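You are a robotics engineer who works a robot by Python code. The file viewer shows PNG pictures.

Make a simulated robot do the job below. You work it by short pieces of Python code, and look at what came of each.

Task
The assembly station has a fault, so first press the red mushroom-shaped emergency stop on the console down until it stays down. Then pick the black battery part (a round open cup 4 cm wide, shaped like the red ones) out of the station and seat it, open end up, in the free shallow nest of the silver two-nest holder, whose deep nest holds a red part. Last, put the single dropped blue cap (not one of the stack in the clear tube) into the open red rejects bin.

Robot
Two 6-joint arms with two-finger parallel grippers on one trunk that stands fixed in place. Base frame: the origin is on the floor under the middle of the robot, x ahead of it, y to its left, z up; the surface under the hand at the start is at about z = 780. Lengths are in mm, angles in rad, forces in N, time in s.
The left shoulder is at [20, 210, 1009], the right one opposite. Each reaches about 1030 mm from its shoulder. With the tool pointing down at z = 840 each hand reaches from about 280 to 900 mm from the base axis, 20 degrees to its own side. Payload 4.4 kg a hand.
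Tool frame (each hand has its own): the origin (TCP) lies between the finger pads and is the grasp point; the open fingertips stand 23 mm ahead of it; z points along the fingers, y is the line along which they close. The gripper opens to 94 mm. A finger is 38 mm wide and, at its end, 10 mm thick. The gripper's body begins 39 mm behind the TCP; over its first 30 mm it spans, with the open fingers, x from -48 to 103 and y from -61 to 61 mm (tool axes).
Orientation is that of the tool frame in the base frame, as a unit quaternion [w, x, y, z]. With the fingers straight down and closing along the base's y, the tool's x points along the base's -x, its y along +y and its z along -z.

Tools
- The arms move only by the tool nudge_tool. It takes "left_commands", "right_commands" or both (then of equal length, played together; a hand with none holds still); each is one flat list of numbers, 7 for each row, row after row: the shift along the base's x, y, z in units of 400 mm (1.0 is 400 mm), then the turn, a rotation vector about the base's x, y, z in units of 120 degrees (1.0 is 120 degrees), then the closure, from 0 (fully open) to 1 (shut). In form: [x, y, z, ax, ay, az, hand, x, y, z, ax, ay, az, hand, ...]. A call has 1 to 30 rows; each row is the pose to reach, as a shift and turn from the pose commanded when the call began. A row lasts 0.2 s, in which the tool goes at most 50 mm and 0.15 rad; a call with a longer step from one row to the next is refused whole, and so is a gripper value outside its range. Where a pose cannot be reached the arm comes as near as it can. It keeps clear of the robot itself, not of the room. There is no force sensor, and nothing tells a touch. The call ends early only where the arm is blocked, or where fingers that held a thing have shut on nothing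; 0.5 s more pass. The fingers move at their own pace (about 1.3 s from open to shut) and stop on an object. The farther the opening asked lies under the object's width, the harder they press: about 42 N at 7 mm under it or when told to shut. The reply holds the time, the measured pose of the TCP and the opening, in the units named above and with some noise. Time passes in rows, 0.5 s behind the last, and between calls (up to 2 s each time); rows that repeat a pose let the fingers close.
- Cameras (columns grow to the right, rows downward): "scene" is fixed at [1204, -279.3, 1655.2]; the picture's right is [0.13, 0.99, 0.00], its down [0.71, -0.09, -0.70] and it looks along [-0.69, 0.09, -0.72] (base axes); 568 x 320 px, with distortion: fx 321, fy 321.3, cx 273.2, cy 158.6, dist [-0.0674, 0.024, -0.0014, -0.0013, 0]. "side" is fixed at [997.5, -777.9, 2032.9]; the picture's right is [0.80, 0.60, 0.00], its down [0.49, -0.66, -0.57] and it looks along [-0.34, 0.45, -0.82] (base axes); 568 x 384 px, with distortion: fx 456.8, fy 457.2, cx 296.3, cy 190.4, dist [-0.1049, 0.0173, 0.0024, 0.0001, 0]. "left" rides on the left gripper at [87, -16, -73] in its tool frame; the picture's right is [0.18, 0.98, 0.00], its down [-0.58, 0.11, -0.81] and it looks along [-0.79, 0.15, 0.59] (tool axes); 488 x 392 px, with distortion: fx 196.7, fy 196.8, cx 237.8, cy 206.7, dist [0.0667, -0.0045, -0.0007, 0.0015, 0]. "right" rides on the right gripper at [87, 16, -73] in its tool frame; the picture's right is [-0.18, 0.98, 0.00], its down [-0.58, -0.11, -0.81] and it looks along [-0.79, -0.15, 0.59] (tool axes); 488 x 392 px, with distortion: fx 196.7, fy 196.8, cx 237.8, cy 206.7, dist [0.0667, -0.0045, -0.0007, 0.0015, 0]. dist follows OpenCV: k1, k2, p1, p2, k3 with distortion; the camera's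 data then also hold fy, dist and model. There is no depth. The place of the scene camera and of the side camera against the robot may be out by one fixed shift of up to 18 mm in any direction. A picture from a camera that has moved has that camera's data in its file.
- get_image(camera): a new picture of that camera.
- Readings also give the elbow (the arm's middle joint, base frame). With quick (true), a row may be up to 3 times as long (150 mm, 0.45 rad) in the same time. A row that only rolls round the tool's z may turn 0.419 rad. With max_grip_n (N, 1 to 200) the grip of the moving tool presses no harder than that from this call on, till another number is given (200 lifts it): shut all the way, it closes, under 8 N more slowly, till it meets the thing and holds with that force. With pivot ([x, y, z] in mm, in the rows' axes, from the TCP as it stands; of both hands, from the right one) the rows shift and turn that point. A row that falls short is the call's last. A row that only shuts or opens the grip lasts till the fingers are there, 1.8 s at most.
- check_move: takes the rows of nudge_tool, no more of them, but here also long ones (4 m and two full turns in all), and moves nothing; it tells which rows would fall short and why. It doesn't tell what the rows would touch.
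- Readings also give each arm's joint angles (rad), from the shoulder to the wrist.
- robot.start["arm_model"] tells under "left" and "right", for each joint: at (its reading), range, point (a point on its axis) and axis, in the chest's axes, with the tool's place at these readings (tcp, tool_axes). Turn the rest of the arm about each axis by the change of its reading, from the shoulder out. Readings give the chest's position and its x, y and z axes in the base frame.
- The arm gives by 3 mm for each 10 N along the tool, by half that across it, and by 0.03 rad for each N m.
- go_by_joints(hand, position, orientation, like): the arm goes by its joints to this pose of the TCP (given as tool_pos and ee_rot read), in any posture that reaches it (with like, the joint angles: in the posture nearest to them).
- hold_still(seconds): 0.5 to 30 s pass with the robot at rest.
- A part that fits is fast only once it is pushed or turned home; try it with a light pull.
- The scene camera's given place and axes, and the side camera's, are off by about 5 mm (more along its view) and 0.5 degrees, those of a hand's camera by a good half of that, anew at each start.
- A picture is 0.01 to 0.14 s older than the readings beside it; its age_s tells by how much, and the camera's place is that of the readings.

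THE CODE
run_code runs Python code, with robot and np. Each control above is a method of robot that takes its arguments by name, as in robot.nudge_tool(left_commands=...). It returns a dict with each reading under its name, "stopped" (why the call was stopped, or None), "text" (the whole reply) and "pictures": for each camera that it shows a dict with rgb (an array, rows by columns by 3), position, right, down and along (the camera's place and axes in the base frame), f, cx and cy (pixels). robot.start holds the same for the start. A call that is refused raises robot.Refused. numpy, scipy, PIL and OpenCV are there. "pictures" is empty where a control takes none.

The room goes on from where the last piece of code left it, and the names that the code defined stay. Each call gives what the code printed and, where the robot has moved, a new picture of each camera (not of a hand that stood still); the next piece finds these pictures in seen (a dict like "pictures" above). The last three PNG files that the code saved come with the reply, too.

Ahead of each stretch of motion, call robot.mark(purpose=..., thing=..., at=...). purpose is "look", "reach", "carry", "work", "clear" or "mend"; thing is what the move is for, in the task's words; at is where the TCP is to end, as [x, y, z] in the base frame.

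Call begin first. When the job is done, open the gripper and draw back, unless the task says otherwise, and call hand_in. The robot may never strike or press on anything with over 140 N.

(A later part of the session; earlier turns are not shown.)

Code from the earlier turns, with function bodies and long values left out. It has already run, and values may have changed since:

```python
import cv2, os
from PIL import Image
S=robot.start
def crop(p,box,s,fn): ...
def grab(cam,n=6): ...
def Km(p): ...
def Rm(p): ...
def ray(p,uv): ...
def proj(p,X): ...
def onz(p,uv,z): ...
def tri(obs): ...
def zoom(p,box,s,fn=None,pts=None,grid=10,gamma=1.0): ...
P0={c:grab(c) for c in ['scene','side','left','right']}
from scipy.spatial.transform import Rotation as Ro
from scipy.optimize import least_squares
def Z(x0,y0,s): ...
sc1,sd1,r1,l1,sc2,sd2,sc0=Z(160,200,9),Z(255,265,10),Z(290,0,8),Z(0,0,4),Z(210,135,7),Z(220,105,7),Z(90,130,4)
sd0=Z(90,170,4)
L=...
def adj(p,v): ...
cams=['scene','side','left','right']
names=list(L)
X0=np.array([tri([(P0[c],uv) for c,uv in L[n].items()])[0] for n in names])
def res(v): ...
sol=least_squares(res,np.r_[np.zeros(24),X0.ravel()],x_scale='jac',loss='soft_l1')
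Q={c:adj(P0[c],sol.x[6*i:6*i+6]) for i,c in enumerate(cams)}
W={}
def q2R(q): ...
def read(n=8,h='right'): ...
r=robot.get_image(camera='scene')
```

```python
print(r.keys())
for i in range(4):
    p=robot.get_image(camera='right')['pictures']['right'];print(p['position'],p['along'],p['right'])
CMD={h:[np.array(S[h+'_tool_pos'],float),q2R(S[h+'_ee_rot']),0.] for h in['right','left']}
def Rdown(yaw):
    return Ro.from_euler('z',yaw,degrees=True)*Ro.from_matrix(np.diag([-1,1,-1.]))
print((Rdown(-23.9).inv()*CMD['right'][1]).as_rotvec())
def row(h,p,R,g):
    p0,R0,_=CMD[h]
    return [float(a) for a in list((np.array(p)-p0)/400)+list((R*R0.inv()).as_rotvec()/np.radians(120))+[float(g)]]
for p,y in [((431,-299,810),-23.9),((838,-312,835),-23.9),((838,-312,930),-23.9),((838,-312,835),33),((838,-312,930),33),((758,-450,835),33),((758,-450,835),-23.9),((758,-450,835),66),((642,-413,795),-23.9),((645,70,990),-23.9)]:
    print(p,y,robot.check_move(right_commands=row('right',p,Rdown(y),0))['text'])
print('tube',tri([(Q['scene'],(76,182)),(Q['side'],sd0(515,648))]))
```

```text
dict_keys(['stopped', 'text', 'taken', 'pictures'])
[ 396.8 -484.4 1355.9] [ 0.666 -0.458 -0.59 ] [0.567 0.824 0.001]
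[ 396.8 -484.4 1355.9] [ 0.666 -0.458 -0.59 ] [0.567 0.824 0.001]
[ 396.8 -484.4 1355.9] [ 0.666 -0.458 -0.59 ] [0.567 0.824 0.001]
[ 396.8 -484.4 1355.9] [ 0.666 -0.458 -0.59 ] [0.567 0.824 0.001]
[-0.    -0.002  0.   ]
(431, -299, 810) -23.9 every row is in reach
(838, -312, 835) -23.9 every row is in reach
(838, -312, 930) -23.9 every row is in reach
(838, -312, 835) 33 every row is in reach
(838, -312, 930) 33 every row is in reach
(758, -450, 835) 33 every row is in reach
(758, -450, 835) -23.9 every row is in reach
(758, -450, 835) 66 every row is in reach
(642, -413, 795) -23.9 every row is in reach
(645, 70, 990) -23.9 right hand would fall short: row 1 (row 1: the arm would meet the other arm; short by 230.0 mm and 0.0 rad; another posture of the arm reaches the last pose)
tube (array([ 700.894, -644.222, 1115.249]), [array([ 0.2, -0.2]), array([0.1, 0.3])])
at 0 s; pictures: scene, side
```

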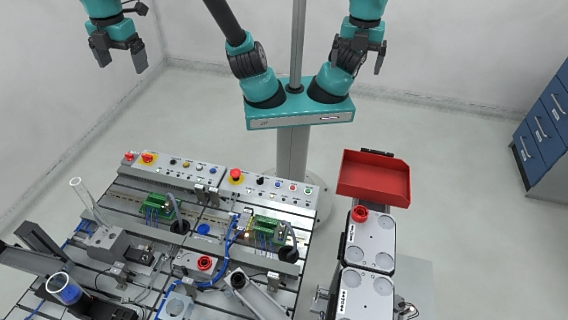

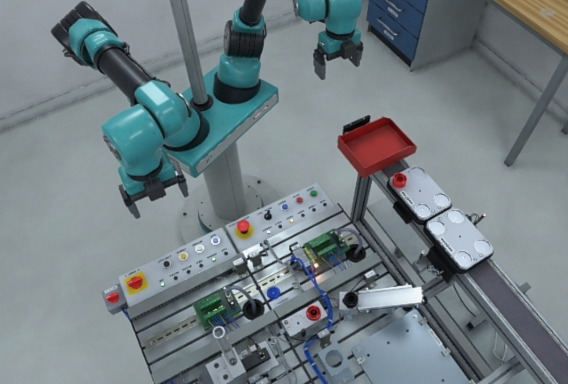

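```python
from scipy.spatial.transform import Slerp
def plan(h,pts,R=None,g=None,step=42,rstep=.13,blend=40,nmin=2,rspan=(0,1),gspan=(0,1),n=None):
    p0,R0,g0=CMD[h]
    R=R0 if R is None else R; g=g0 if g is None else g
    Pp=[p0]+[np.array(p,float) for p in pts]
    D=[Pp[0]]
    for i in range(1,len(Pp)-1):
        a,b,c=Pp[i-1:i+2];la,lc=np.linalg.norm(a-b),np.linalg.norm(c-b)
        A=b+(a-b)/la*min(blend,la/2 if i>1 else la*.7);C=b+(c-b)/lc*min(blend,lc/2 if i<len(Pp)-2 else lc*.7)
        for t in np.linspace(0,1,15):D.append((1-t)**2*A+2*t*(1-t)*b+t*t*C)
    D.append(Pp[-1]);D=np.array(D)
    s=np.r_[0,np.cumsum(np.linalg.norm(np.diff(D,axis=0),axis=1)+1e-9)]
    rv=(R*R0.inv()).as_rotvec()
    for N in ([n] if n else range(nmin,31)):
        t=np.arange(1,N+1)/N;a=.25
        f=np.where(t<a,t*t/(2*a),np.where(t>1-a,1-a-(1-t)**2/(2*a),t-a/2))/(1-a)
        ps=np.array([np.interp(f*s[-1],s,D[:,k]) for k in range(3)]).T
        fr=np.clip((f-rspan[0])/(rspan[1]-rspan[0]),0,1);fg=np.clip((t-gspan[0])/(gspan[1]-gspan[0]),0,1)
        if np.diff(np.r_[0,f]).max()*s[-1]<=step and np.diff(np.r_[0,fr]).max()*np.linalg.norm(rv)<=rstep:break
    return [(p,Ro.from_rotvec(rv*a)*R0,g0+(g-g0)*b) for p,a,b in zip(ps,fr,fg)]
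def flat(h,pl): return sum([row(h,*x) for x in pl],[])
LOG=[]
def run(right=None,left=None,**kw):
    a={}
    if right:a['right_commands']=flat('right',right)
    if left:a['left_commands']=flat('left',left)
    c=robot.check_move(**a)['text']
    if 'every row' not in c: raise Exception(c)
    r=robot.nudge_tool(**a,**kw)
    for h,pl in(('right',right),('left',left)):
        if pl:
            CMD[h]=list(pl[-1])
            print(h,'rows',len(pl),'cmd',CMD[h][0],'meas',r[h+'_tool_pos'],'diff',np.array(r[h+'_tool_pos'])-CMD[h][0],'rot',(q2R(r[h+'_ee_rot'])*CMD[h][1].inv()).as_rotvec(),'gap',r[h+'_finger_gap'],r[h+'_joint angles'],r[h+'_elbow'])
    print('t',r['time'],'stopped',r['stopped']);LOG.append(r)
    return r
robot.mark(purpose='reach',thing='red mushroom-shaped emergency stop',at=[431,-299,890])
r=run(plan('right',[(431,-299.5,1000),(431,-299.5,890)],Rdown(-23.9),1.0,blend=80,gspan=(.2,.95)))
P1={c:grab(c) for c in['right','scene','side']}
zoom(P1['right'],(100,0,400,240),4,'a.png',grid=20,pts=proj(P1['right'],[W['estop'],W['yellow'],W['l1'],W['l2'],W['l3'],W['gl2']]))
```

```text
right rows 16 cmd [ 431.  -299.5  890. ] meas [430.3, -300.7, 888.2] diff [-0.7 -1.2 -1.8] rot [-0.005  0.005 -0.004] gap 0.0 [0.063, 0.4, 0.0, 2.471, -0.979, 0.431, 1.288] [240.2, -364.9, 1392.0]
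t 3.6 stopped None
at 4 s; pictures: scene, right, side, a.png
```

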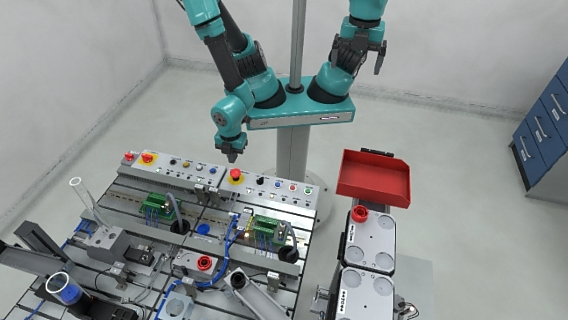

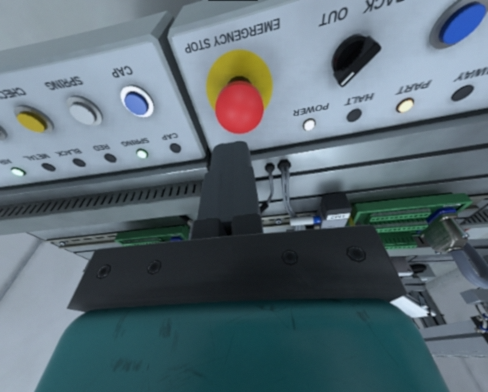

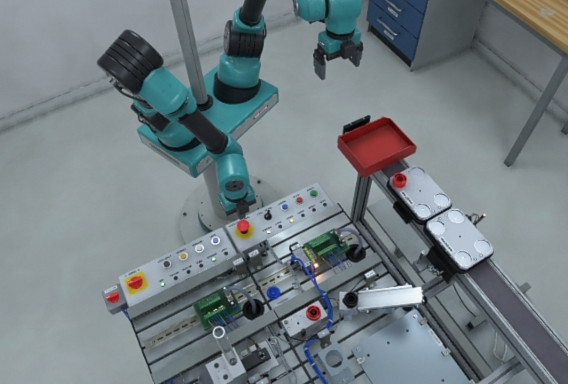

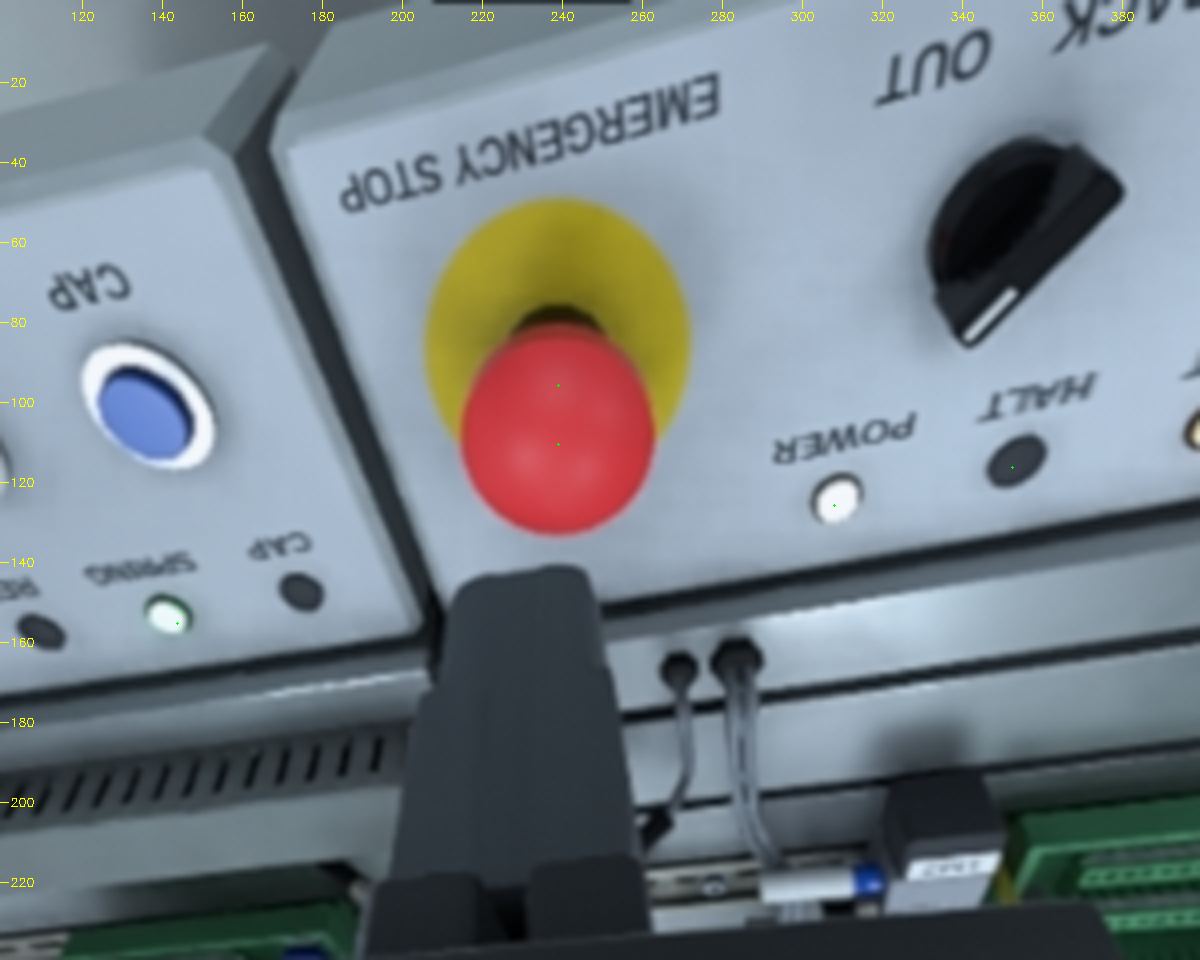

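```python
PIC={'scene':P0['scene'],'side':P0['side'],'left':P0['left'],'right':P0['right'],'r1':P1['right']}
z=Z(100,0,4)
L['l1']['r1']=z(837,499);L['l2']['r1']=z(1016,461);L['gl2']['r1']=z(168,614);L['l3']['r1']=(405.3,105.3);L['l4']['r1']=(462.5,92.7)
def adjc(p,v):
    Rt=Rm(p).T
    return adj(p,np.r_[Rt@v[:3],Rt@v[3:]])
def BA(verbose=True):
    global Q,W,MOUNT
    keys=list(PIC);names=[n for n in L if len(L[n])>1]
    X0=np.array([tri([(PIC[c],uv) for c,uv in L[n].items()])[0] for n in names])
    nc=6*len(keys)+6
    def cams_(v):
        return {c:adj(adjc(PIC[c],v[:6]) if c[0]=='r' else PIC[c],v[6+6*i:12+6*i]) for i,c in enumerate(keys)}
    idx={c:[i for i,n in enumerate(names) if c in L[n]] for c in keys}
    uvs={c:np.array([L[names[i]][c] for i in idx[c]]) for c in keys}
    def res(v):
        C=cams_(v);X=v[nc:].reshape(-1,3)
        r=[((proj(C[c],X[idx[c]])-uvs[c])/.3).ravel() for c in keys if idx[c]]
        r+=[v[:3]/2,v[3:6]/.004]
        for i,c in enumerate(keys):
            sp,sr=(10,.009) if c[0]=='s' else ((2.5,.005) if c=='left' else (.6,.002))
            r+=[v[6+6*i:9+6*i]/sp,v[9+6*i:12+6*i]/sr]
        return np.concatenate(r)
    sol=least_squares(res,np.r_[np.zeros(nc),X0.ravel()],x_scale='jac',loss='soft_l1')
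    Q=cams_(sol.x);MOUNT=sol.x[:6]
    print('mount',MOUNT)
    for i,c in enumerate(keys):print(c,sol.x[6+6*i:12+6*i])
    for n,X in zip(names,sol.x[nc:].reshape(-1,3)):
        W[n]=X
        if verbose is True or (verbose and n in verbose):print(n,X.round(1),{c:tuple((proj(Q[c],X)[0]-uv).round(1).tolist()) for c,uv in L[n].items()})
BA(['l1','l2','l3','l4','gl2','estop','yellow','cap','nest','black'])
def fitc(p,uvs,zz):
    X=np.array([onz(p,uv,zz) for uv in uvs])[:,:2]
    s=least_squares(lambda v:np.linalg.norm(X-v[:2],axis=1)-v[2],np.r_[X.mean(0),20],loss='soft_l1',f_scale=.3)
    return s.x,np.std(s.fun)
def contour(p,fn,box,s=4):
    x0,y0,x1,y1=box
    c=cv2.resize(p['rgb'][y0:y1,x0:x1],None,fx=s,fy=s,interpolation=cv2.INTER_CUBIC).astype(float)
    m=fn(c[...,0],c[...,1],c[...,2]).astype(np.uint8)
    cs,_=cv2.findContours(m,cv2.RETR_EXTERNAL,cv2.CHAIN_APPROX_NONE)
    k=max(cs,key=cv2.contourArea)[:,0].astype(float)
    return (k+.5)/s-.5+[x0,y0]
k=contour(P1['right'],lambda r,g,b:(r-b>30)&(g-b>30),(195,40,285,125))
k=cv2.convexHull(k.astype(np.float32))[:,0];k=k[k[:,1]<105]
print('yellow',fitc(Q['r1'],k,766))
k=contour(P1['right'],lambda r,g,b:(r-g>60),(205,75,275,140));k=k[k[:,1]>90][::5]
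for zz in(790,795,800):print('red',zz,fitc(Q['r1'],k,zz))
```

```text
mount [ 0.586 -0.272  1.41   0.001  0.     0.   ]
scene [ 3.515  4.806  3.036  0.009  0.001 -0.01 ]
side [ 2.014 -1.096  2.969  0.     0.001 -0.003]
left [-2.642 -0.24   1.148 -0.003  0.001 -0.001]
right [ 0.024  0.094 -0.063  0.     0.    -0.   ]
r1 [ 0.062 -0.092 -0.018 -0.    -0.     0.   ]
cap [ 640.8 -412.1  781. ] {'scene': (0.0, 0.1), 'side': (0.3, 0.0), 'right': (0.1, 0.1), 'left': (-0.3, -0.2)}
nest [ 757.1 -449.5  810.4] {'scene': (0.0, 0.0), 'side': (-0.1, 0.0), 'right': (0.0, -0.0), 'left': (0.0, 0.0)}
black [ 837.2 -311.1  829.3] {'scene': (0.2, -0.0), 'side': (0.0, -0.1), 'right': (-0.2, 0.1)}
l1 [ 497.2 -256.7  769. ] {'scene': (0.2, -0.2), 'side': (0.1, 0.2), 'left': (0.0, 0.0), 'r1': (-0.0, 0.0)}
l2 [ 513.8 -218.4  767.7] {'scene': (-0.0, 0.0), 'side': (0.0, -0.0), 'left': (-0.0, -0.0), 'r1': (0.0, -0.0)}
l3 [ 530.5 -179.8  769.3] {'scene': (-0.0, 0.1), 'side': (0.0, -0.0), 'left': (-0.0, -0.0), 'r1': (0.0, 0.0)}
l4 [ 547.2 -141.4  768.1] {'scene': (-0.1, -0.0), 'side': (-0.1, -0.1), 'left': (0.1, 0.0), 'r1': (-0.0, -0.0)}
estop [ 429.7 -298.2  797.1] {'scene': (0.0, -0.0), 'side': (0.0, 0.0)}
yellow [ 431.7 -299.5  767.1] {'scene': (-0.1, 0.2), 'side': (-0.0, -0.2)}
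gl2 [ 421.4 -432.5  768.3] {'scene': (0.2, -0.2), 'side': (-0.1, 0.3), 'r1': (0.0, 0.0)}
yellow (array([ 431.043, -298.714,   30.279]), np.float64(0.03339514572132296))
red 790 (array([ 435.108, -301.343,   21.212]), np.float64(0.19118789953482684))
red 795 (array([ 432.917, -299.823,   20.59 ]), np.float64(0.18552070968808862))
red 800 (array([ 430.726, -298.302,   19.968]), np.float64(0.17985734527579086))
at 4 s; pictures: none, as the robot has not moved
```

```python
robot.mark(purpose='work',thing='red mushroom-shaped emergency stop',at=[431,-298.6,813])
R=Rdown(-23.9)
r=run([(np.array([431.5,-298,zz]),R,1.) for zz in(882,866,850,839,832,826,821,816,813)])
P2={c:grab(c) for c in['right','scene','side']}
Image.fromarray(np.vstack([np.hstack([zoom(X['scene'],(205,145,320,210),6) for X in(P1,P2)]),np.hstack([zoom(X['side'],(220,185,335,255),6) for X in(P1,P2)])])).save('a.png')
```

```text
right rows 9 cmd [ 431.5 -298.   813. ] meas [430.5, -298.3, 821.6] diff [-1.  -0.3  8.6] rot [ 0.     0.    -0.006] gap 0.0 [0.202, 0.543, 0.0, 2.512, -1.529, 0.344, 1.731] [289.8, -391.6, 1346.3]
t 5.7 stopped None
at 6 s; pictures: scene, right, side, a.png
```

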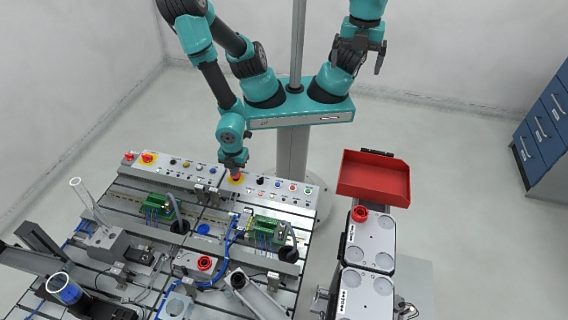

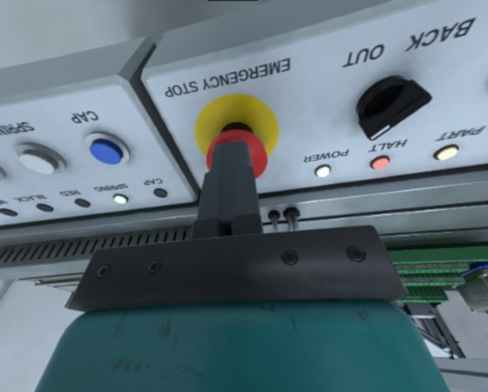

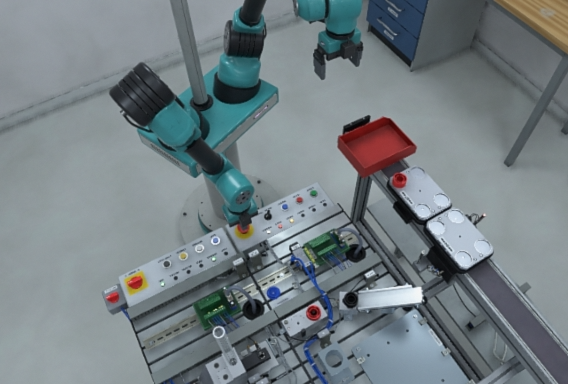

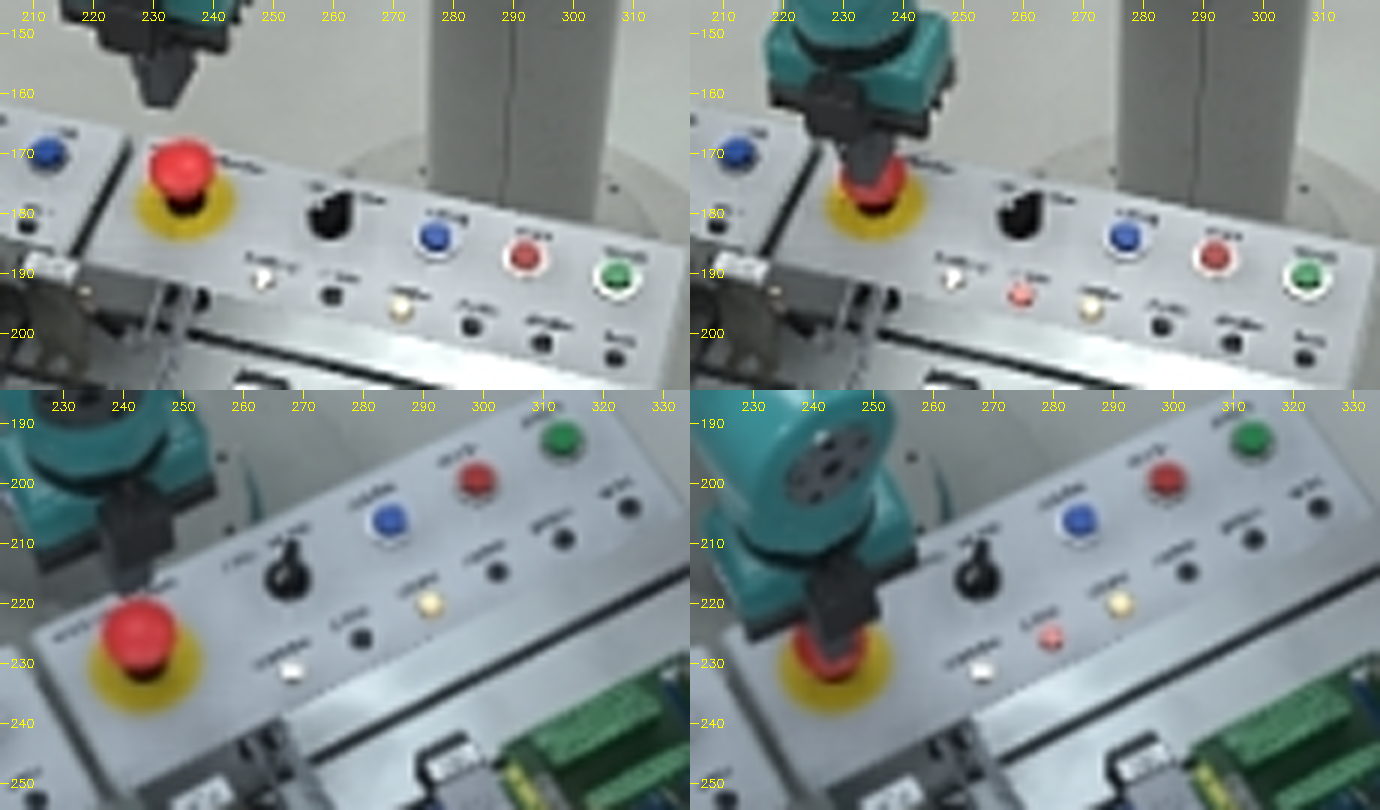

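```python
p=adjc(P2['right'],MOUNT)
k=contour(p,lambda r,g,b:(r-g>45),(195,120,280,190));k=cv2.convexHull(k.astype(np.float32))[:,0]
for zz in(785,790,795):print('red',zz,fitc(p,k,zz))
print('slide top',tri([(Q['side'],sd0(1325,466)),(Q['right'],r1(1410,1022)),(Q['left'],l1(838,790))]))
print('slide top2',tri([(Q['side'],sd0(1332,530)),(Q['right'],r1(1240,1168)),(Q['left'],l1(808,822))]))
print('rail low1',tri([(Q['side'],sd1(1033,268)),(Q['right'],r1(950,735)),(Q['scene'],sc1(818,722))]))
print('rail low2',tri([(Q['side'],sd1(1033,438)),(Q['right'],r1(785,900)),(Q['scene'],sc1(672,815))]))
print('pin top',tri([(Q['side'],sd1(487,655)),(Q['scene'],sc1(213,606))]))
print('cable2',tri([(Q['side'],sd0(1045,240)),(Q['scene'],sc0(795,395))]))
print('cable1',tri([(Q['side'],sd0(590,470)),(Q['scene'],sc0(330,270))]))
print('sensA',tri([(Q['side'],sd0(660,337)),(Q['scene'],sc0(494,238)),(Q['left'],l1(243,288))]))
print('sensB',tri([(Q['side'],sd0(593,368)),(Q['scene'],sc0(437,226)),(Q['left'],l1(128,268))]))
print('sensC',tri([(Q['side'],sd1(1148,92)),(Q['scene'],sc1(1018,673)),(Q['right'],r1(1255,613))]))
print('valve',tri([(Q['side'],sd0(822,308)),(Q['scene'],sc1(790,95)),(Q['left'],l1(531,367))]))
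```

```text
red 785 (array([ 432.794, -301.134,   22.147]), np.float64(0.687870831320964))
red 790 (array([ 429.338, -298.693,   21.119]), np.float64(0.6559717468215486))
red 795 (array([ 425.882, -296.252,   20.091]), np.float64(0.6240722194000163))
slide top (array([ 978.553, -191.534,  880.922]), [array([-0.9,  0.4]), array([ 0.2, -0.2]), array([0.5, 0.4])])
slide top2 (array([1004.941, -232.153,  891.691]), [array([-0.2, -0. ]), array([-0.3, -0.1]), array([0.2, 0.2])])
rail low1 (array([ 841.836, -278.456,  820.478]), [array([0.1, 0.1]), array([ 0.1, -0.1]), array([-0.1, -0.1])])
rail low2 (array([ 868.167, -322.688,  826.797]), [array([-0.3, -0.2]), array([-0.1,  0.1]), array([0. , 0.4])])
pin top (array([ 782.953, -459.299,  821.201]), [array([-0.1, -0.1]), array([-0.1,  0.2])])
cable2 (array([ 733.064, -158.12 ,  883.075]), [array([0.1, 0.9]), array([ 0.5, -0.8])])
cable1 (array([ 584.3  , -489.314,  885.682]), [array([0. , 0.3]), array([ 0.1, -0.2])])
sensA (array([ 540.26 , -370.855,  847.825]), [array([-0.9, -0.6]), array([0. , 0.5]), array([0.9, 0.9])])
sensB (array([ 520.648, -418.174,  848.833]), [array([ 0.1, -0.3]), array([-0.5,  0. ]), array([ 0.5, -0. ])])
sensC (array([ 841.018, -218.726,  834.074]), [array([ 0.1, -0.2]), array([-0.2,  0.1]), array([-0. , -0.1])])
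valve (array([ 612.334, -267.676,  815.331]), [array([-0. , -0.2]), array([0.1, 0.3]), array([-0.4, -0.1])])
at 6 s; pictures: none, as the robot has not moved
```

```python
robot.mark(purpose='reach',thing='black battery part',at=[765,-318,950])
r=run(plan('right',[(431.5,-298,950),(765,-318,950)],Rdown(15),1-64/94,blend=70,rspan=(.15,1),gspan=(.3,.9)))
P3={c:grab(c) for c in['right','scene','side']}
Image.fromarray(np.vstack([np.hstack([zoom(X['scene'],(215,155,275,205),8) for X in(P1,P2,P3)]),np.hstack([zoom(X['side'],(228,205,288,245),8) for X in(P1,P2,P3)])])).save('a.png')
zoom(P3['right'],(0,0,400,240),4,'b.png',grid=20,gamma=.8)
```

```text
right rows 15 cmd [ 765. -318.  950.] meas [766.0, -318.8, 949.9] diff [ 1.  -0.8 -0.1] rot [0.003 0.004 0.003] gap 63.9 [-0.003, 0.883, 0.0, 1.183, -0.387, 1.112, -0.082] [404.5, -297.2, 1258.5]
t 9.1 stopped None
at 9 s; pictures: scene, right, side, a.png, b.png
```

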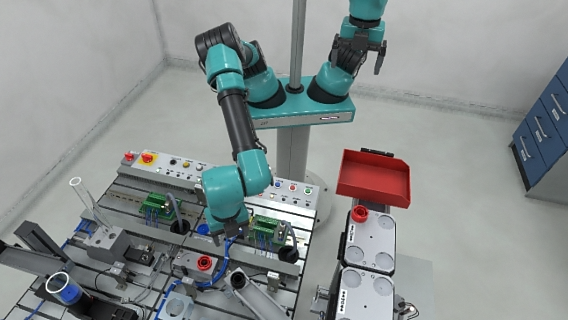

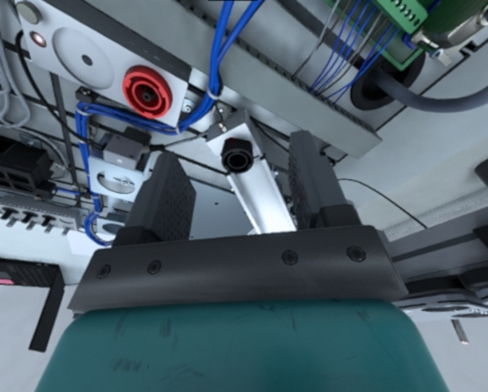

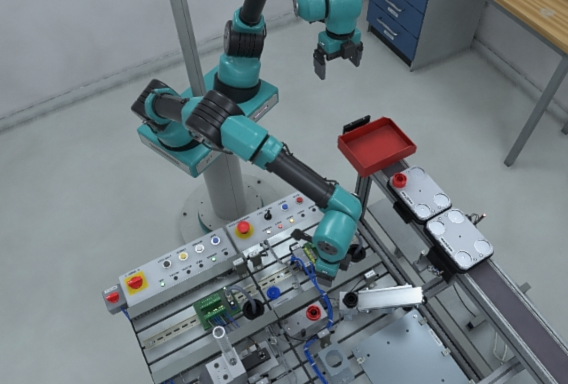

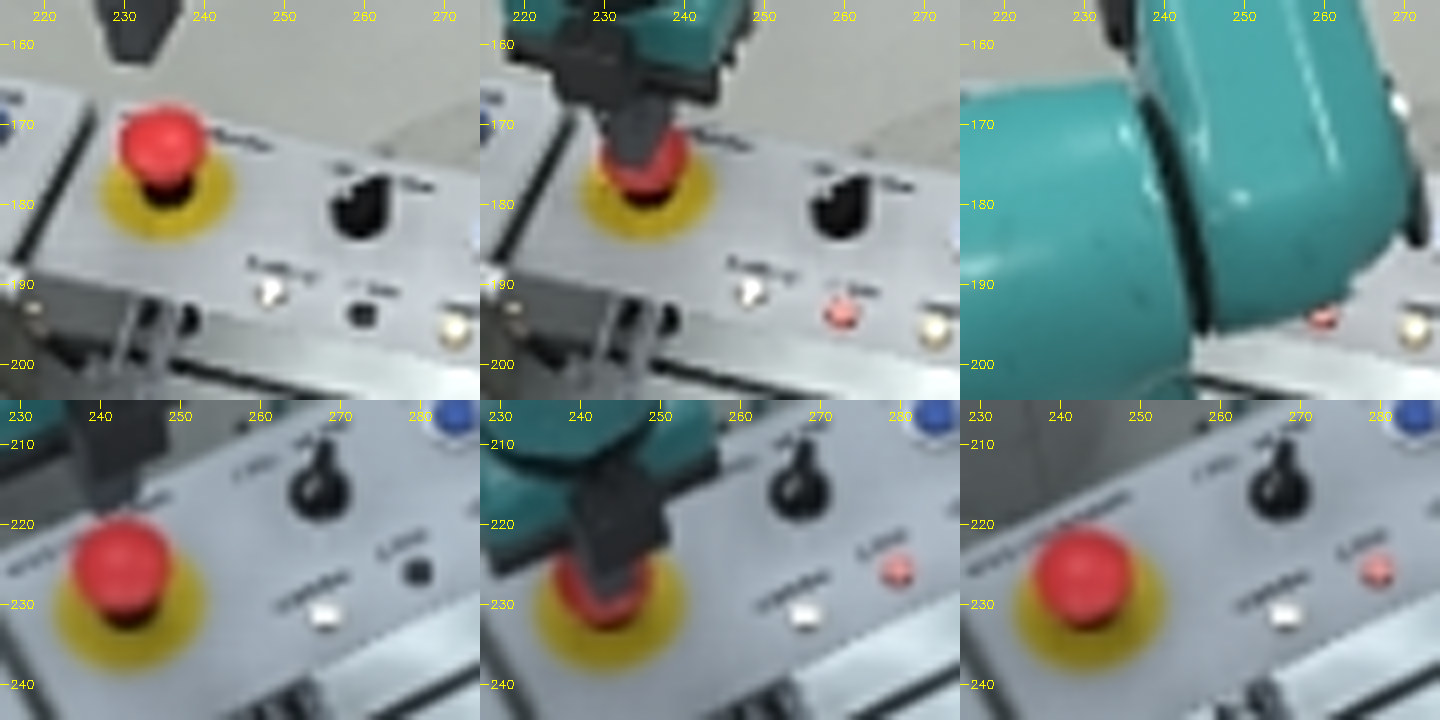

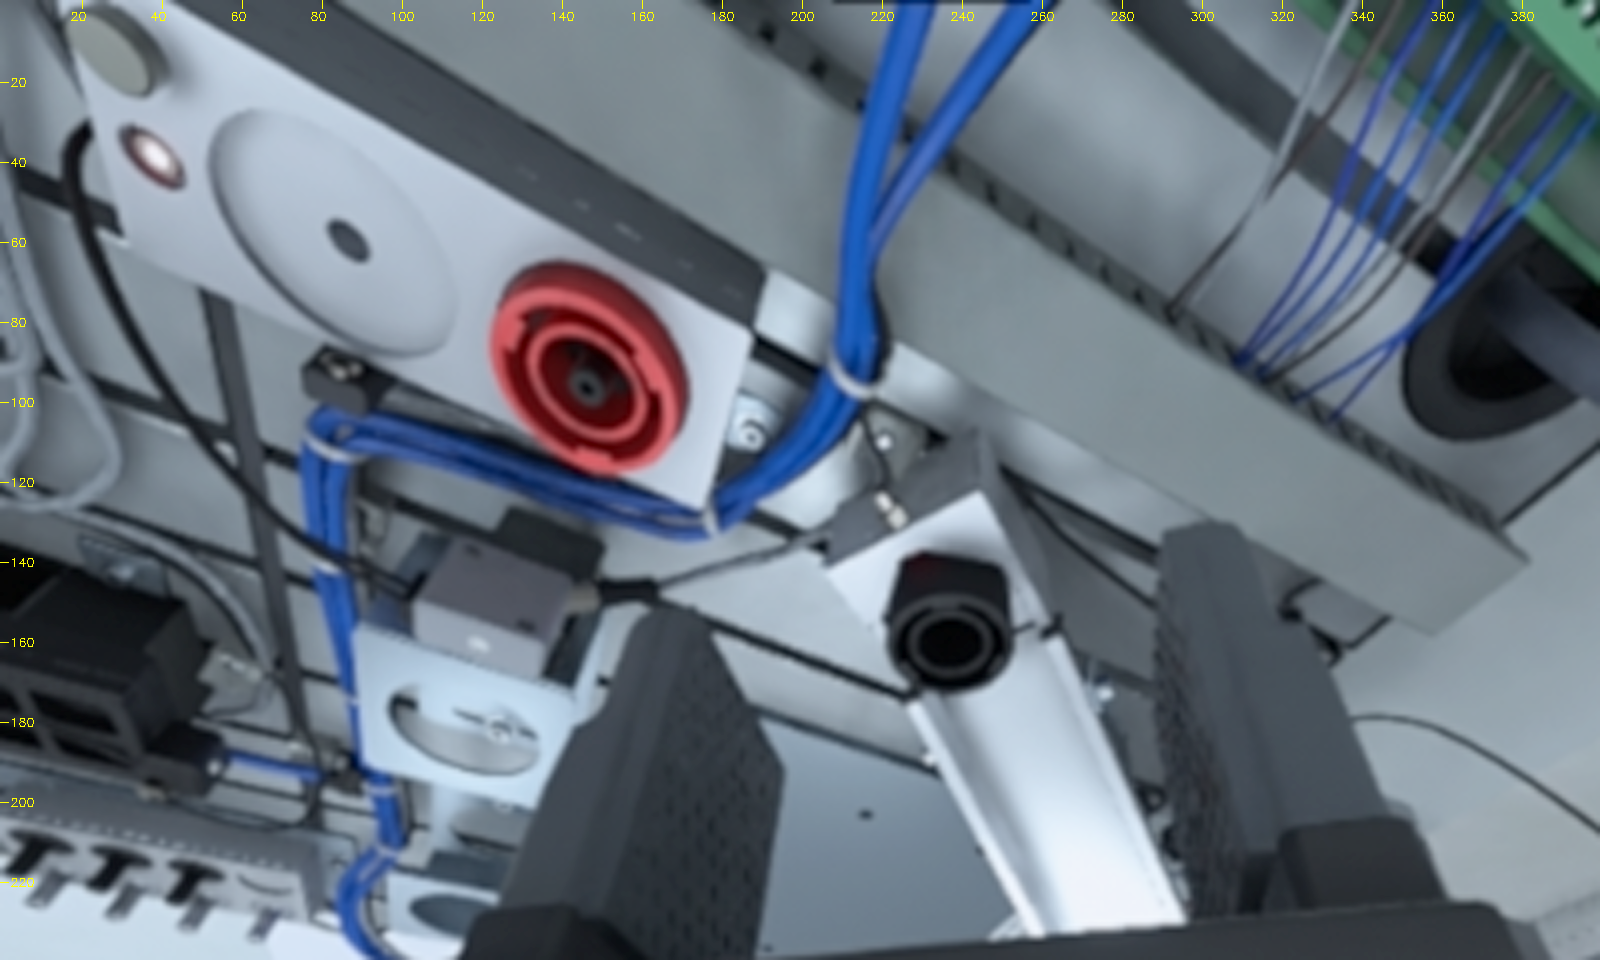

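```python
zoom(P3['right'],(195,105,285,195),12,'a.png',gamma=.55)
zoom(P3['right'],(10,0,200,140),8,'b.png',gamma=1.0)
Image.fromarray(np.hstack([zoom(P3['scene'],(218,260,258,300),14,gamma=.55),zoom(P3['side'],(332,280,372,320),14,gamma=.55),zoom(P0['right'],(370,78,410,118),14,gamma=.55)])).save('c.png')
```

```text
at 9 s; pictures: a.png, b.png, c.png
```

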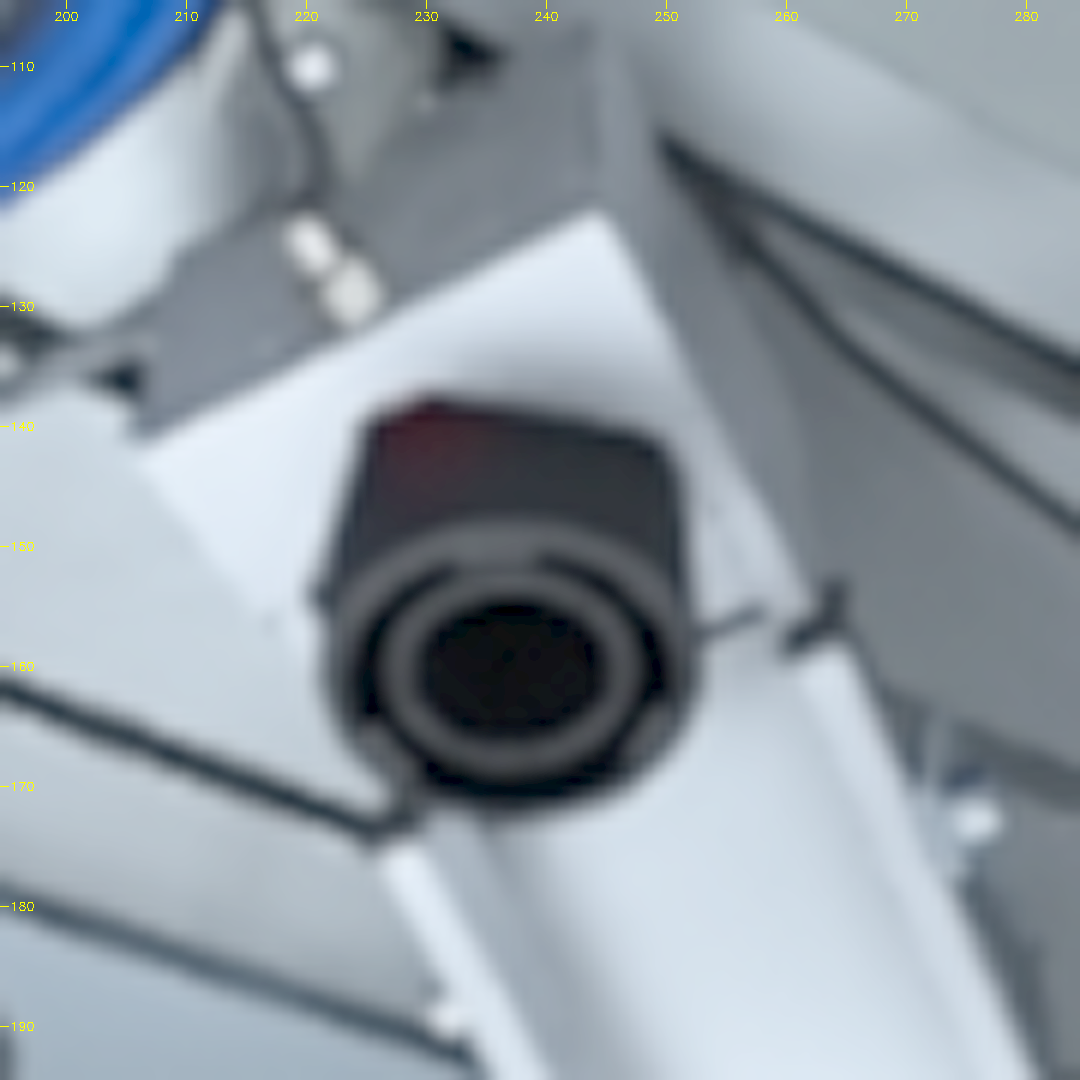

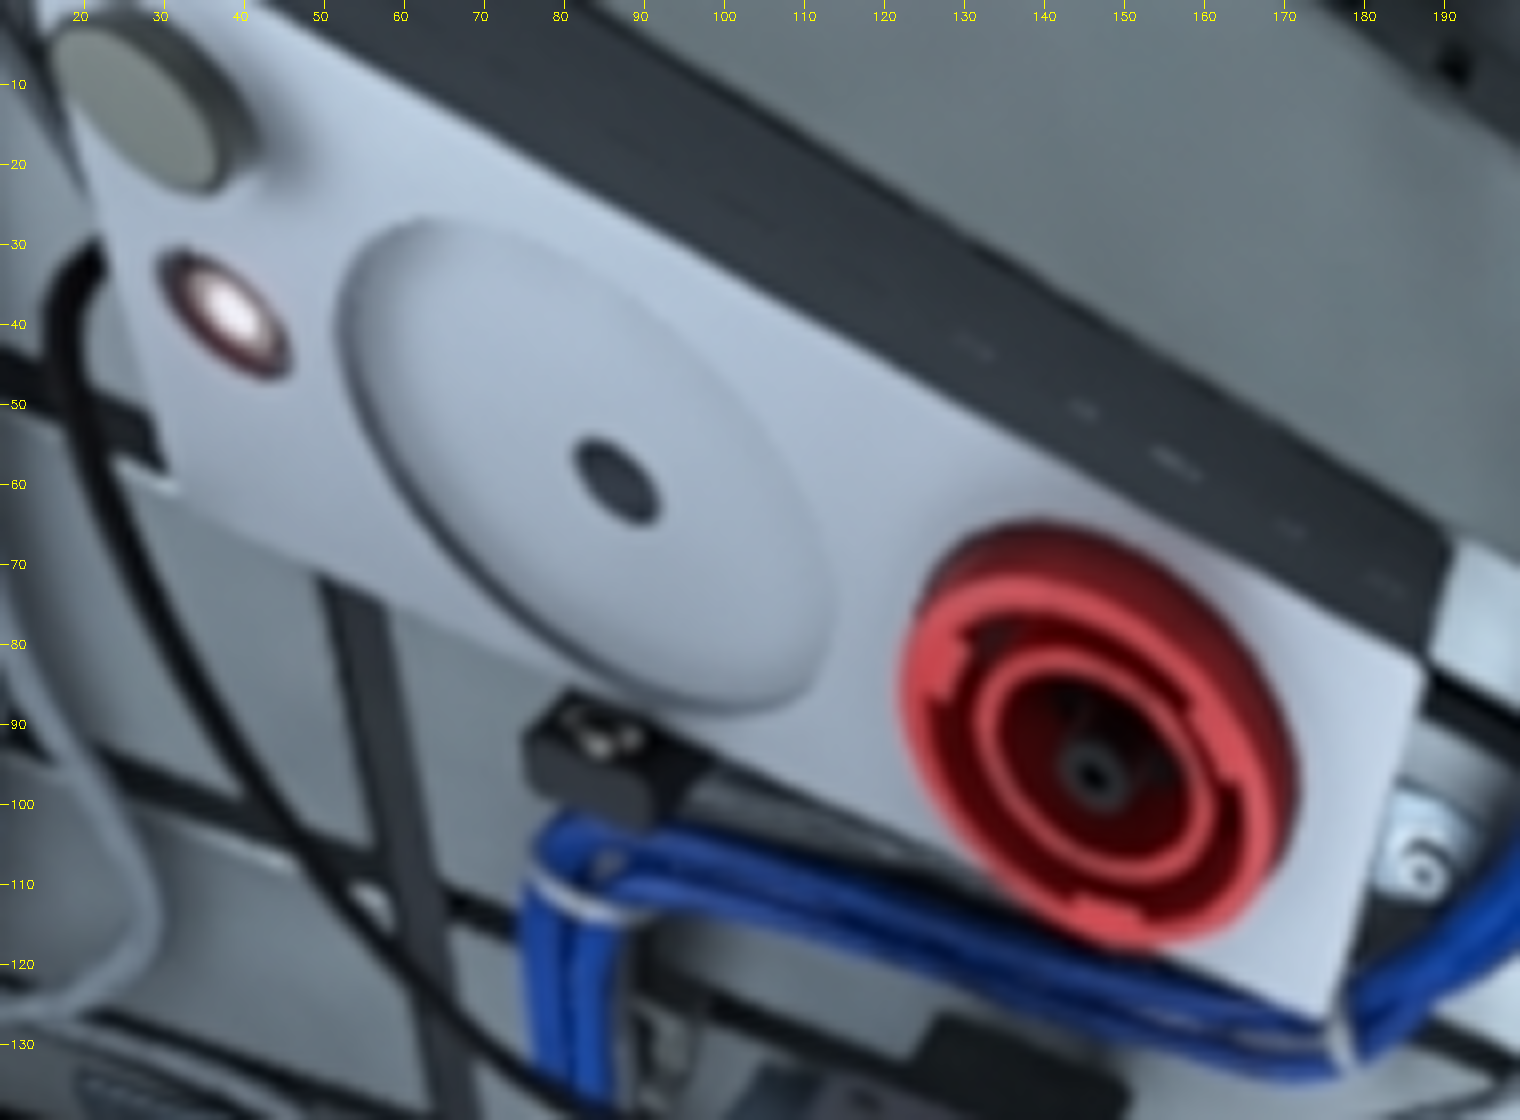

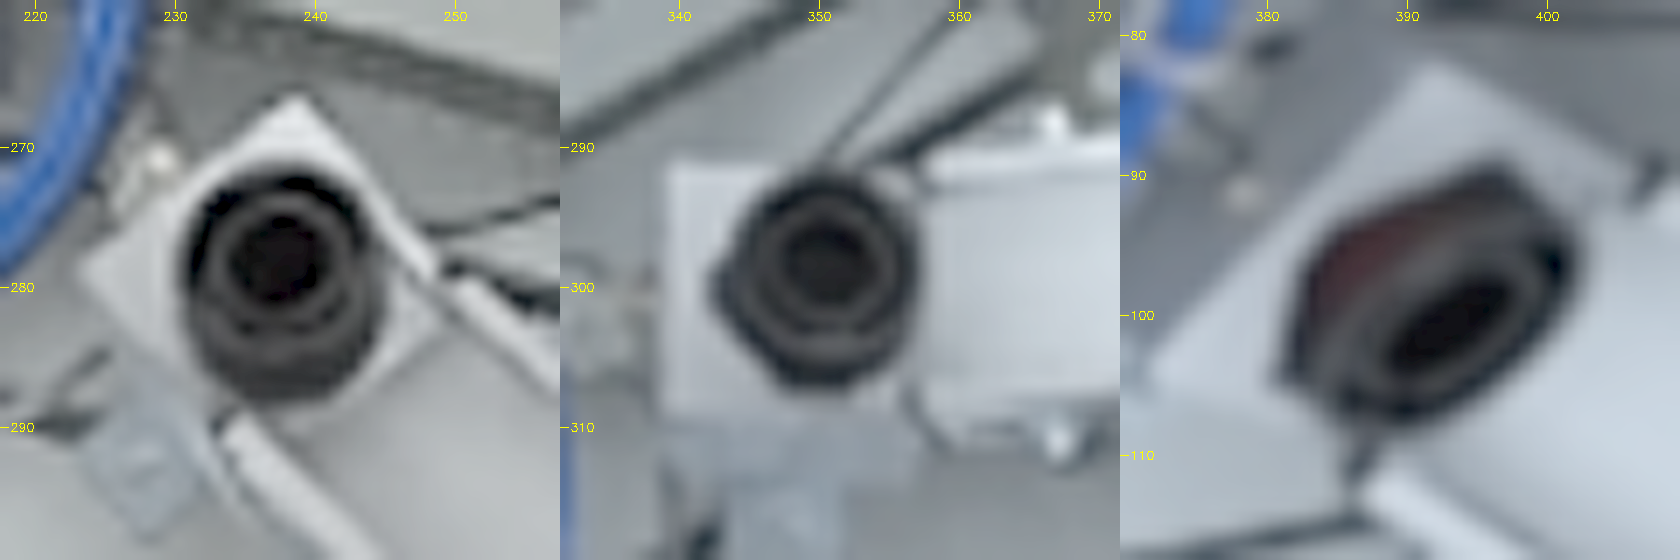

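```python
PIC['r3']=P3['right']
za,zb=Z(195,105,12),Z(10,0,8)
L['pc1']['r3']=za(601,207);L['pc2']['r3']=za(128,448);L['black']['r3']=za(511,668)
L['black']['scene']=Z(218,260,14)(282,259);L['black']['side']=Z(332,280,14)(826-560,263);L['black']['right']=Z(370,78,14)(1452-1120,325)
L['nest']['r3']=zb(617,481);L['hc1']['r3']=zb(1427,668);L['hc2']['r3']=zb(1335,1018);L['hc3']['r3']=zb(176,500);L['screw']['r3']=zb(136,108);L['red']['r3']=zb(1096,768)
L['tie1']['r3']=l1(852,382);L['sens']['r3']=l1(479,644)
L['hled']=dict(r3=zb(227,313),scene=sc1(167,515),side=sd1(338,636),right=r1(188,862))
BA(['pc1','pc2','black','nest','hc1','hc2','hc3','hc4','screw','red','tie1','sens','hled','cap'])
ring=[za(*a) for a in[(510,516),(420,537),(350,595),(321,680),(345,750),(440,805),(520,813),(610,797),(680,745),(702,670),(670,590),(600,537)]]
for zz in(826,829,832,835):print('black',zz,fitc(Q['r3'],ring,zz))
nest=[zb(*a) for a in[(335,320),(355,255),(420,218),(500,230),(345,400),(410,520),(520,630),(640,700),(730,718),(805,690),(836,610),(815,510)]]
for zz in(810,812,814):print('nest',zz,fitc(Q['r3'],nest,zz))
red=[zb(*a) for a in[(897,690),(930,605),(1020,575),(1130,605),(1235,705),(1282,830),(1240,922),(1150,951),(1030,915),(930,810)]]
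for zz in(818,821,824):print('red',zz,fitc(Q['r3'],red,zz))
print('rail',tri([(Q['side'],sd1(1033,268)),(Q['r3'],za(825,655)),(Q['scene'],sc1(818,722))]))
print('rail',tri([(Q['side'],sd1(1033,438)),(Q['r3'],za(400,850)),(Q['scene'],sc1(672,815))]))
print('pin',tri([(Q['side'],sd1(487,655)),(Q['scene'],sc1(213,606)),(Q['r3'],zb(590,780))]))
print([onz(Q['r3'],zb(*a),821) for a in[(525,735),(650,785),(650,830),(530,785)]])
print('V',[onz(Q['r3'],za(*a),815) for a in[(365,420),(430,392),(665,438),(312,595)]])
```

```text
mount [ 0.37  -0.728  1.132 -0.001  0.001  0.001]
scene [ 2.7    6.08   4.515  0.007 -0.    -0.011]
side [ 1.763  2.109  4.329 -0.002  0.001 -0.003]
left [-2.801  0.455  1.478 -0.003  0.001 -0.001]
right [ 0.025  0.086 -0.054  0.     0.001  0.   ]
r1 [ 0.131 -0.045  0.087 -0.    -0.     0.   ]
r3 [-0.062 -0.093 -0.139  0.    -0.    -0.   ]
cap [ 640.8 -411.8  781.8] {'scene': (0.0, 0.1), 'side': (0.3, 0.1), 'right': (0.1, 0.1), 'left': (-0.4, -0.2)}
nest [ 757.2 -448.9  811.1] {'scene': (0.2, 0.1), 'side': (-0.1, 0.1), 'right': (0.1, -0.0), 'left': (0.1, 0.1), 'r3': (-0.1, -0.0)}
hc1 [ 764.5 -364.1  814.4] {'scene': (0.3, -0.1), 'side': (0.3, -0.0), 'right': (-0.1, -0.0), 'r3': (-0.1, -0.0)}
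hc2 [ 810.4 -383.1  813.8] {'scene': (0.3, 0.1), 'side': (0.5, -0.2), 'r3': (-0.3, -0.1)}
hc3 [ 763.2 -492.2  815.2] {'scene': (-0.3, -0.5), 'side': (-0.2, 0.1), 'r3': (0.1, 0.0)}
hc4 [ 718.  -473.   811.5] {'scene': (-0.2, 0.0), 'side': (-0.1, 0.1), 'right': (0.4, -0.1)}
screw [ 730.6 -469.   820.7] {'scene': (-0.3, -0.1), 'side': (-0.2, -0.1), 'right': (0.0, 1.0), 'r3': (0.1, -0.1)}
red [ 775.1 -402.2  823.3] {'scene': (-0.1, 0.1), 'side': (-0.2, -0.2), 'right': (0.0, 0.5), 'r3': (0.1, -0.1)}
black [ 837.4 -311.5  831.7] {'scene': (-0.1, 0.0), 'side': (-0.1, -0.0), 'right': (-0.3, -0.1), 'r3': (0.2, 0.1)}
pc1 [ 797.4 -306.7  815. ] {'scene': (0.2, 0.1), 'side': (-0.2, -0.0), 'right': (0.0, -0.2), 'r3': (-0.1, 0.1)}
pc2 [ 826.5 -351.3  815.2] {'scene': (-0.1, -0.1), 'side': (0.0, 0.0), 'right': (-0.5, -0.3), 'r3': (0.1, 0.2)}
tie1 [ 769.  -340.6  822.7] {'scene': (-0.3, 0.1), 'side': (0.2, 0.0), 'right': (1.4, 0.2), 'r3': (-0.1, -0.1)}
sens [ 833.6 -440.9  850. ] {'scene': (0.0, 0.2), 'side': (0.1, -0.2), 'r3': (-0.1, -0.0)}
hled [ 746.4 -476.2  814.7] {'r3': (-0.0, 0.0), 'scene': (0.1, 0.2), 'side': (0.1, -0.2), 'right': (-0.2, -0.1)}
black 826 (array([ 843.409, -311.25 ,   20.016]), np.float64(0.3830749628691543))
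black 829 (array([ 840.855, -311.462,   19.709]), np.float64(0.37717876755124613))
black 832 (array([ 838.301, -311.674,   19.401]), np.float64(0.3712832565210499))
black 835 (array([ 835.747, -311.887,   19.094]), np.float64(0.36538841884078105))
nest 810 (array([ 759.38 , -451.922,   21.695]), np.float64(0.22356781892613425))
nest 812 (array([ 758.601, -450.722,   21.49 ]), np.float64(0.22142094905365367))
nest 814 (array([ 757.822, -449.522,   21.285]), np.float64(0.2192745554223056))
red 818 (array([ 779.407, -404.875,   21.27 ]), np.float64(0.40506015496791503))
red 821 (array([ 777.898, -403.7  ,   20.957]), np.float64(0.3987986293104777))
red 824 (array([ 776.389, -402.525,   20.644]), np.float64(0.39254847889672834))
rail (array([ 841.788, -277.909,  821.223]), [array([0.1, 0.1]), array([-0.2, -0.1]), array([ 0.1, -0.1])])
rail (array([ 868.157, -322.28 ,  827.614]), [array([-0.3, -0.2]), array([-0.2,  0.2]), array([0.1, 0.4])])
pin (array([ 783.153, -459.333,  823.763]), [array([-0.1, -0.1]), array([-0.3,  0. ]), array([1.3, 0.5])])
[array([ 779.997, -466.56 ,  821.   ]), array([ 784.065, -455.586,  821.   ]), array([ 789.5  , -458.333,  821.   ]), array([ 785.709, -469.24 ,  821.   ])]
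V [array([ 821.217, -327.696,  815.   ]), array([ 817.561, -321.375,  815.   ]), array([ 820.959, -297.491,  815.   ]), array([ 843.091, -332.776,  815.   ])]
at 9 s; pictures: none, as the robot has not moved
```

```python
from scipy.ndimage import map_coordinates
def ortho(p,c,zz,half=40,s=8,gamma=.6,yaw=0):
    a=(np.arange(2*half*s)+.5)/s-half
    U,V=np.meshgrid(a,a,indexing='ij')
    cs,sn=np.cos(np.radians(yaw)),np.sin(np.radians(yaw))
    X=np.c_[c[0]+(U*cs-V*sn).ravel(),c[1]+(U*sn+V*cs).ravel(),np.full(U.size,zz)]
    uv=proj(p,X).reshape(*U.shape,2).astype(np.float32)
    im=cv2.remap(p['rgb'],uv[...,0],uv[...,1],cv2.INTER_CUBIC)
    return np.ascontiguousarray((255*(im/255.)**gamma).astype(np.uint8))
def circ(im,rs,s=8):
    h=im.shape[0]//2
    for r_ in rs:
        for t in np.arange(0,6.28,.08):cv2.circle(im,(int(h+r_*s*np.cos(t)),int(h+r_*s*np.sin(t))),1,(0,255,0),-1)
    cv2.drawMarker(im,(h,h),(0,255,0),0,10);return im
Image.fromarray(np.vstack([np.hstack([circ(ortho(Q[c],(837.6,-311.5),831.7,32,7),[20,12.5],7) for c in['r3','scene','side']]),np.hstack([circ(ortho(Q[c],(757.5,-449.2),814.4,32,7,1.3),[21],7) for c in['r3','scene','side']])])).save('a.png')
rr=LOG[-1];Rt=q2R(rr['right_ee_rot']);pt=np.array(rr['right_tool_pos'])
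def toolray(p,uv,Rt,pt):
    o,d=ray(p,uv);return Rt.inv().apply(o-pt),Rt.inv().apply(d)
for a,y in[((697,612),-32),((783,765),-32),((760,940),-32),((610,900),-32),((650,750),-32),((1163,533),32),((1235,850),32),((1200,680),32)]:
    o,d=toolray(Q['r3'],l1(*a),Rt,pt);print(a,o+d*(y-o[1])/d[1])
zoom(P3['right'],(100,120,380,250),5,'b.png',gamma=.6,grid=20)
Image.fromarray(np.hstack([zoom(P3['side'],(290,215,370,295),8,gamma=.7),zoom(P0['scene'],(75,5,155,85),8,gamma=.7)])).save('c.png')
```

```text
(697, 612) [ 21.708 -32.     21.702]
(783, 765) [-12.731 -32.     22.076]
(760, 940) [-14.83  -32.    -12.158]
(610, 900) [ 22.162 -32.    -26.745]
(650, 750) [ 23.033 -32.     -5.963]
(1163, 533) [28.458 32.    12.979]
(1235, 850) [ 24.602  32.    -30.051]
(1200, 680) [ 28.163  32.    -11.592]
at 9 s; pictures: a.png, b.png, c.png
```

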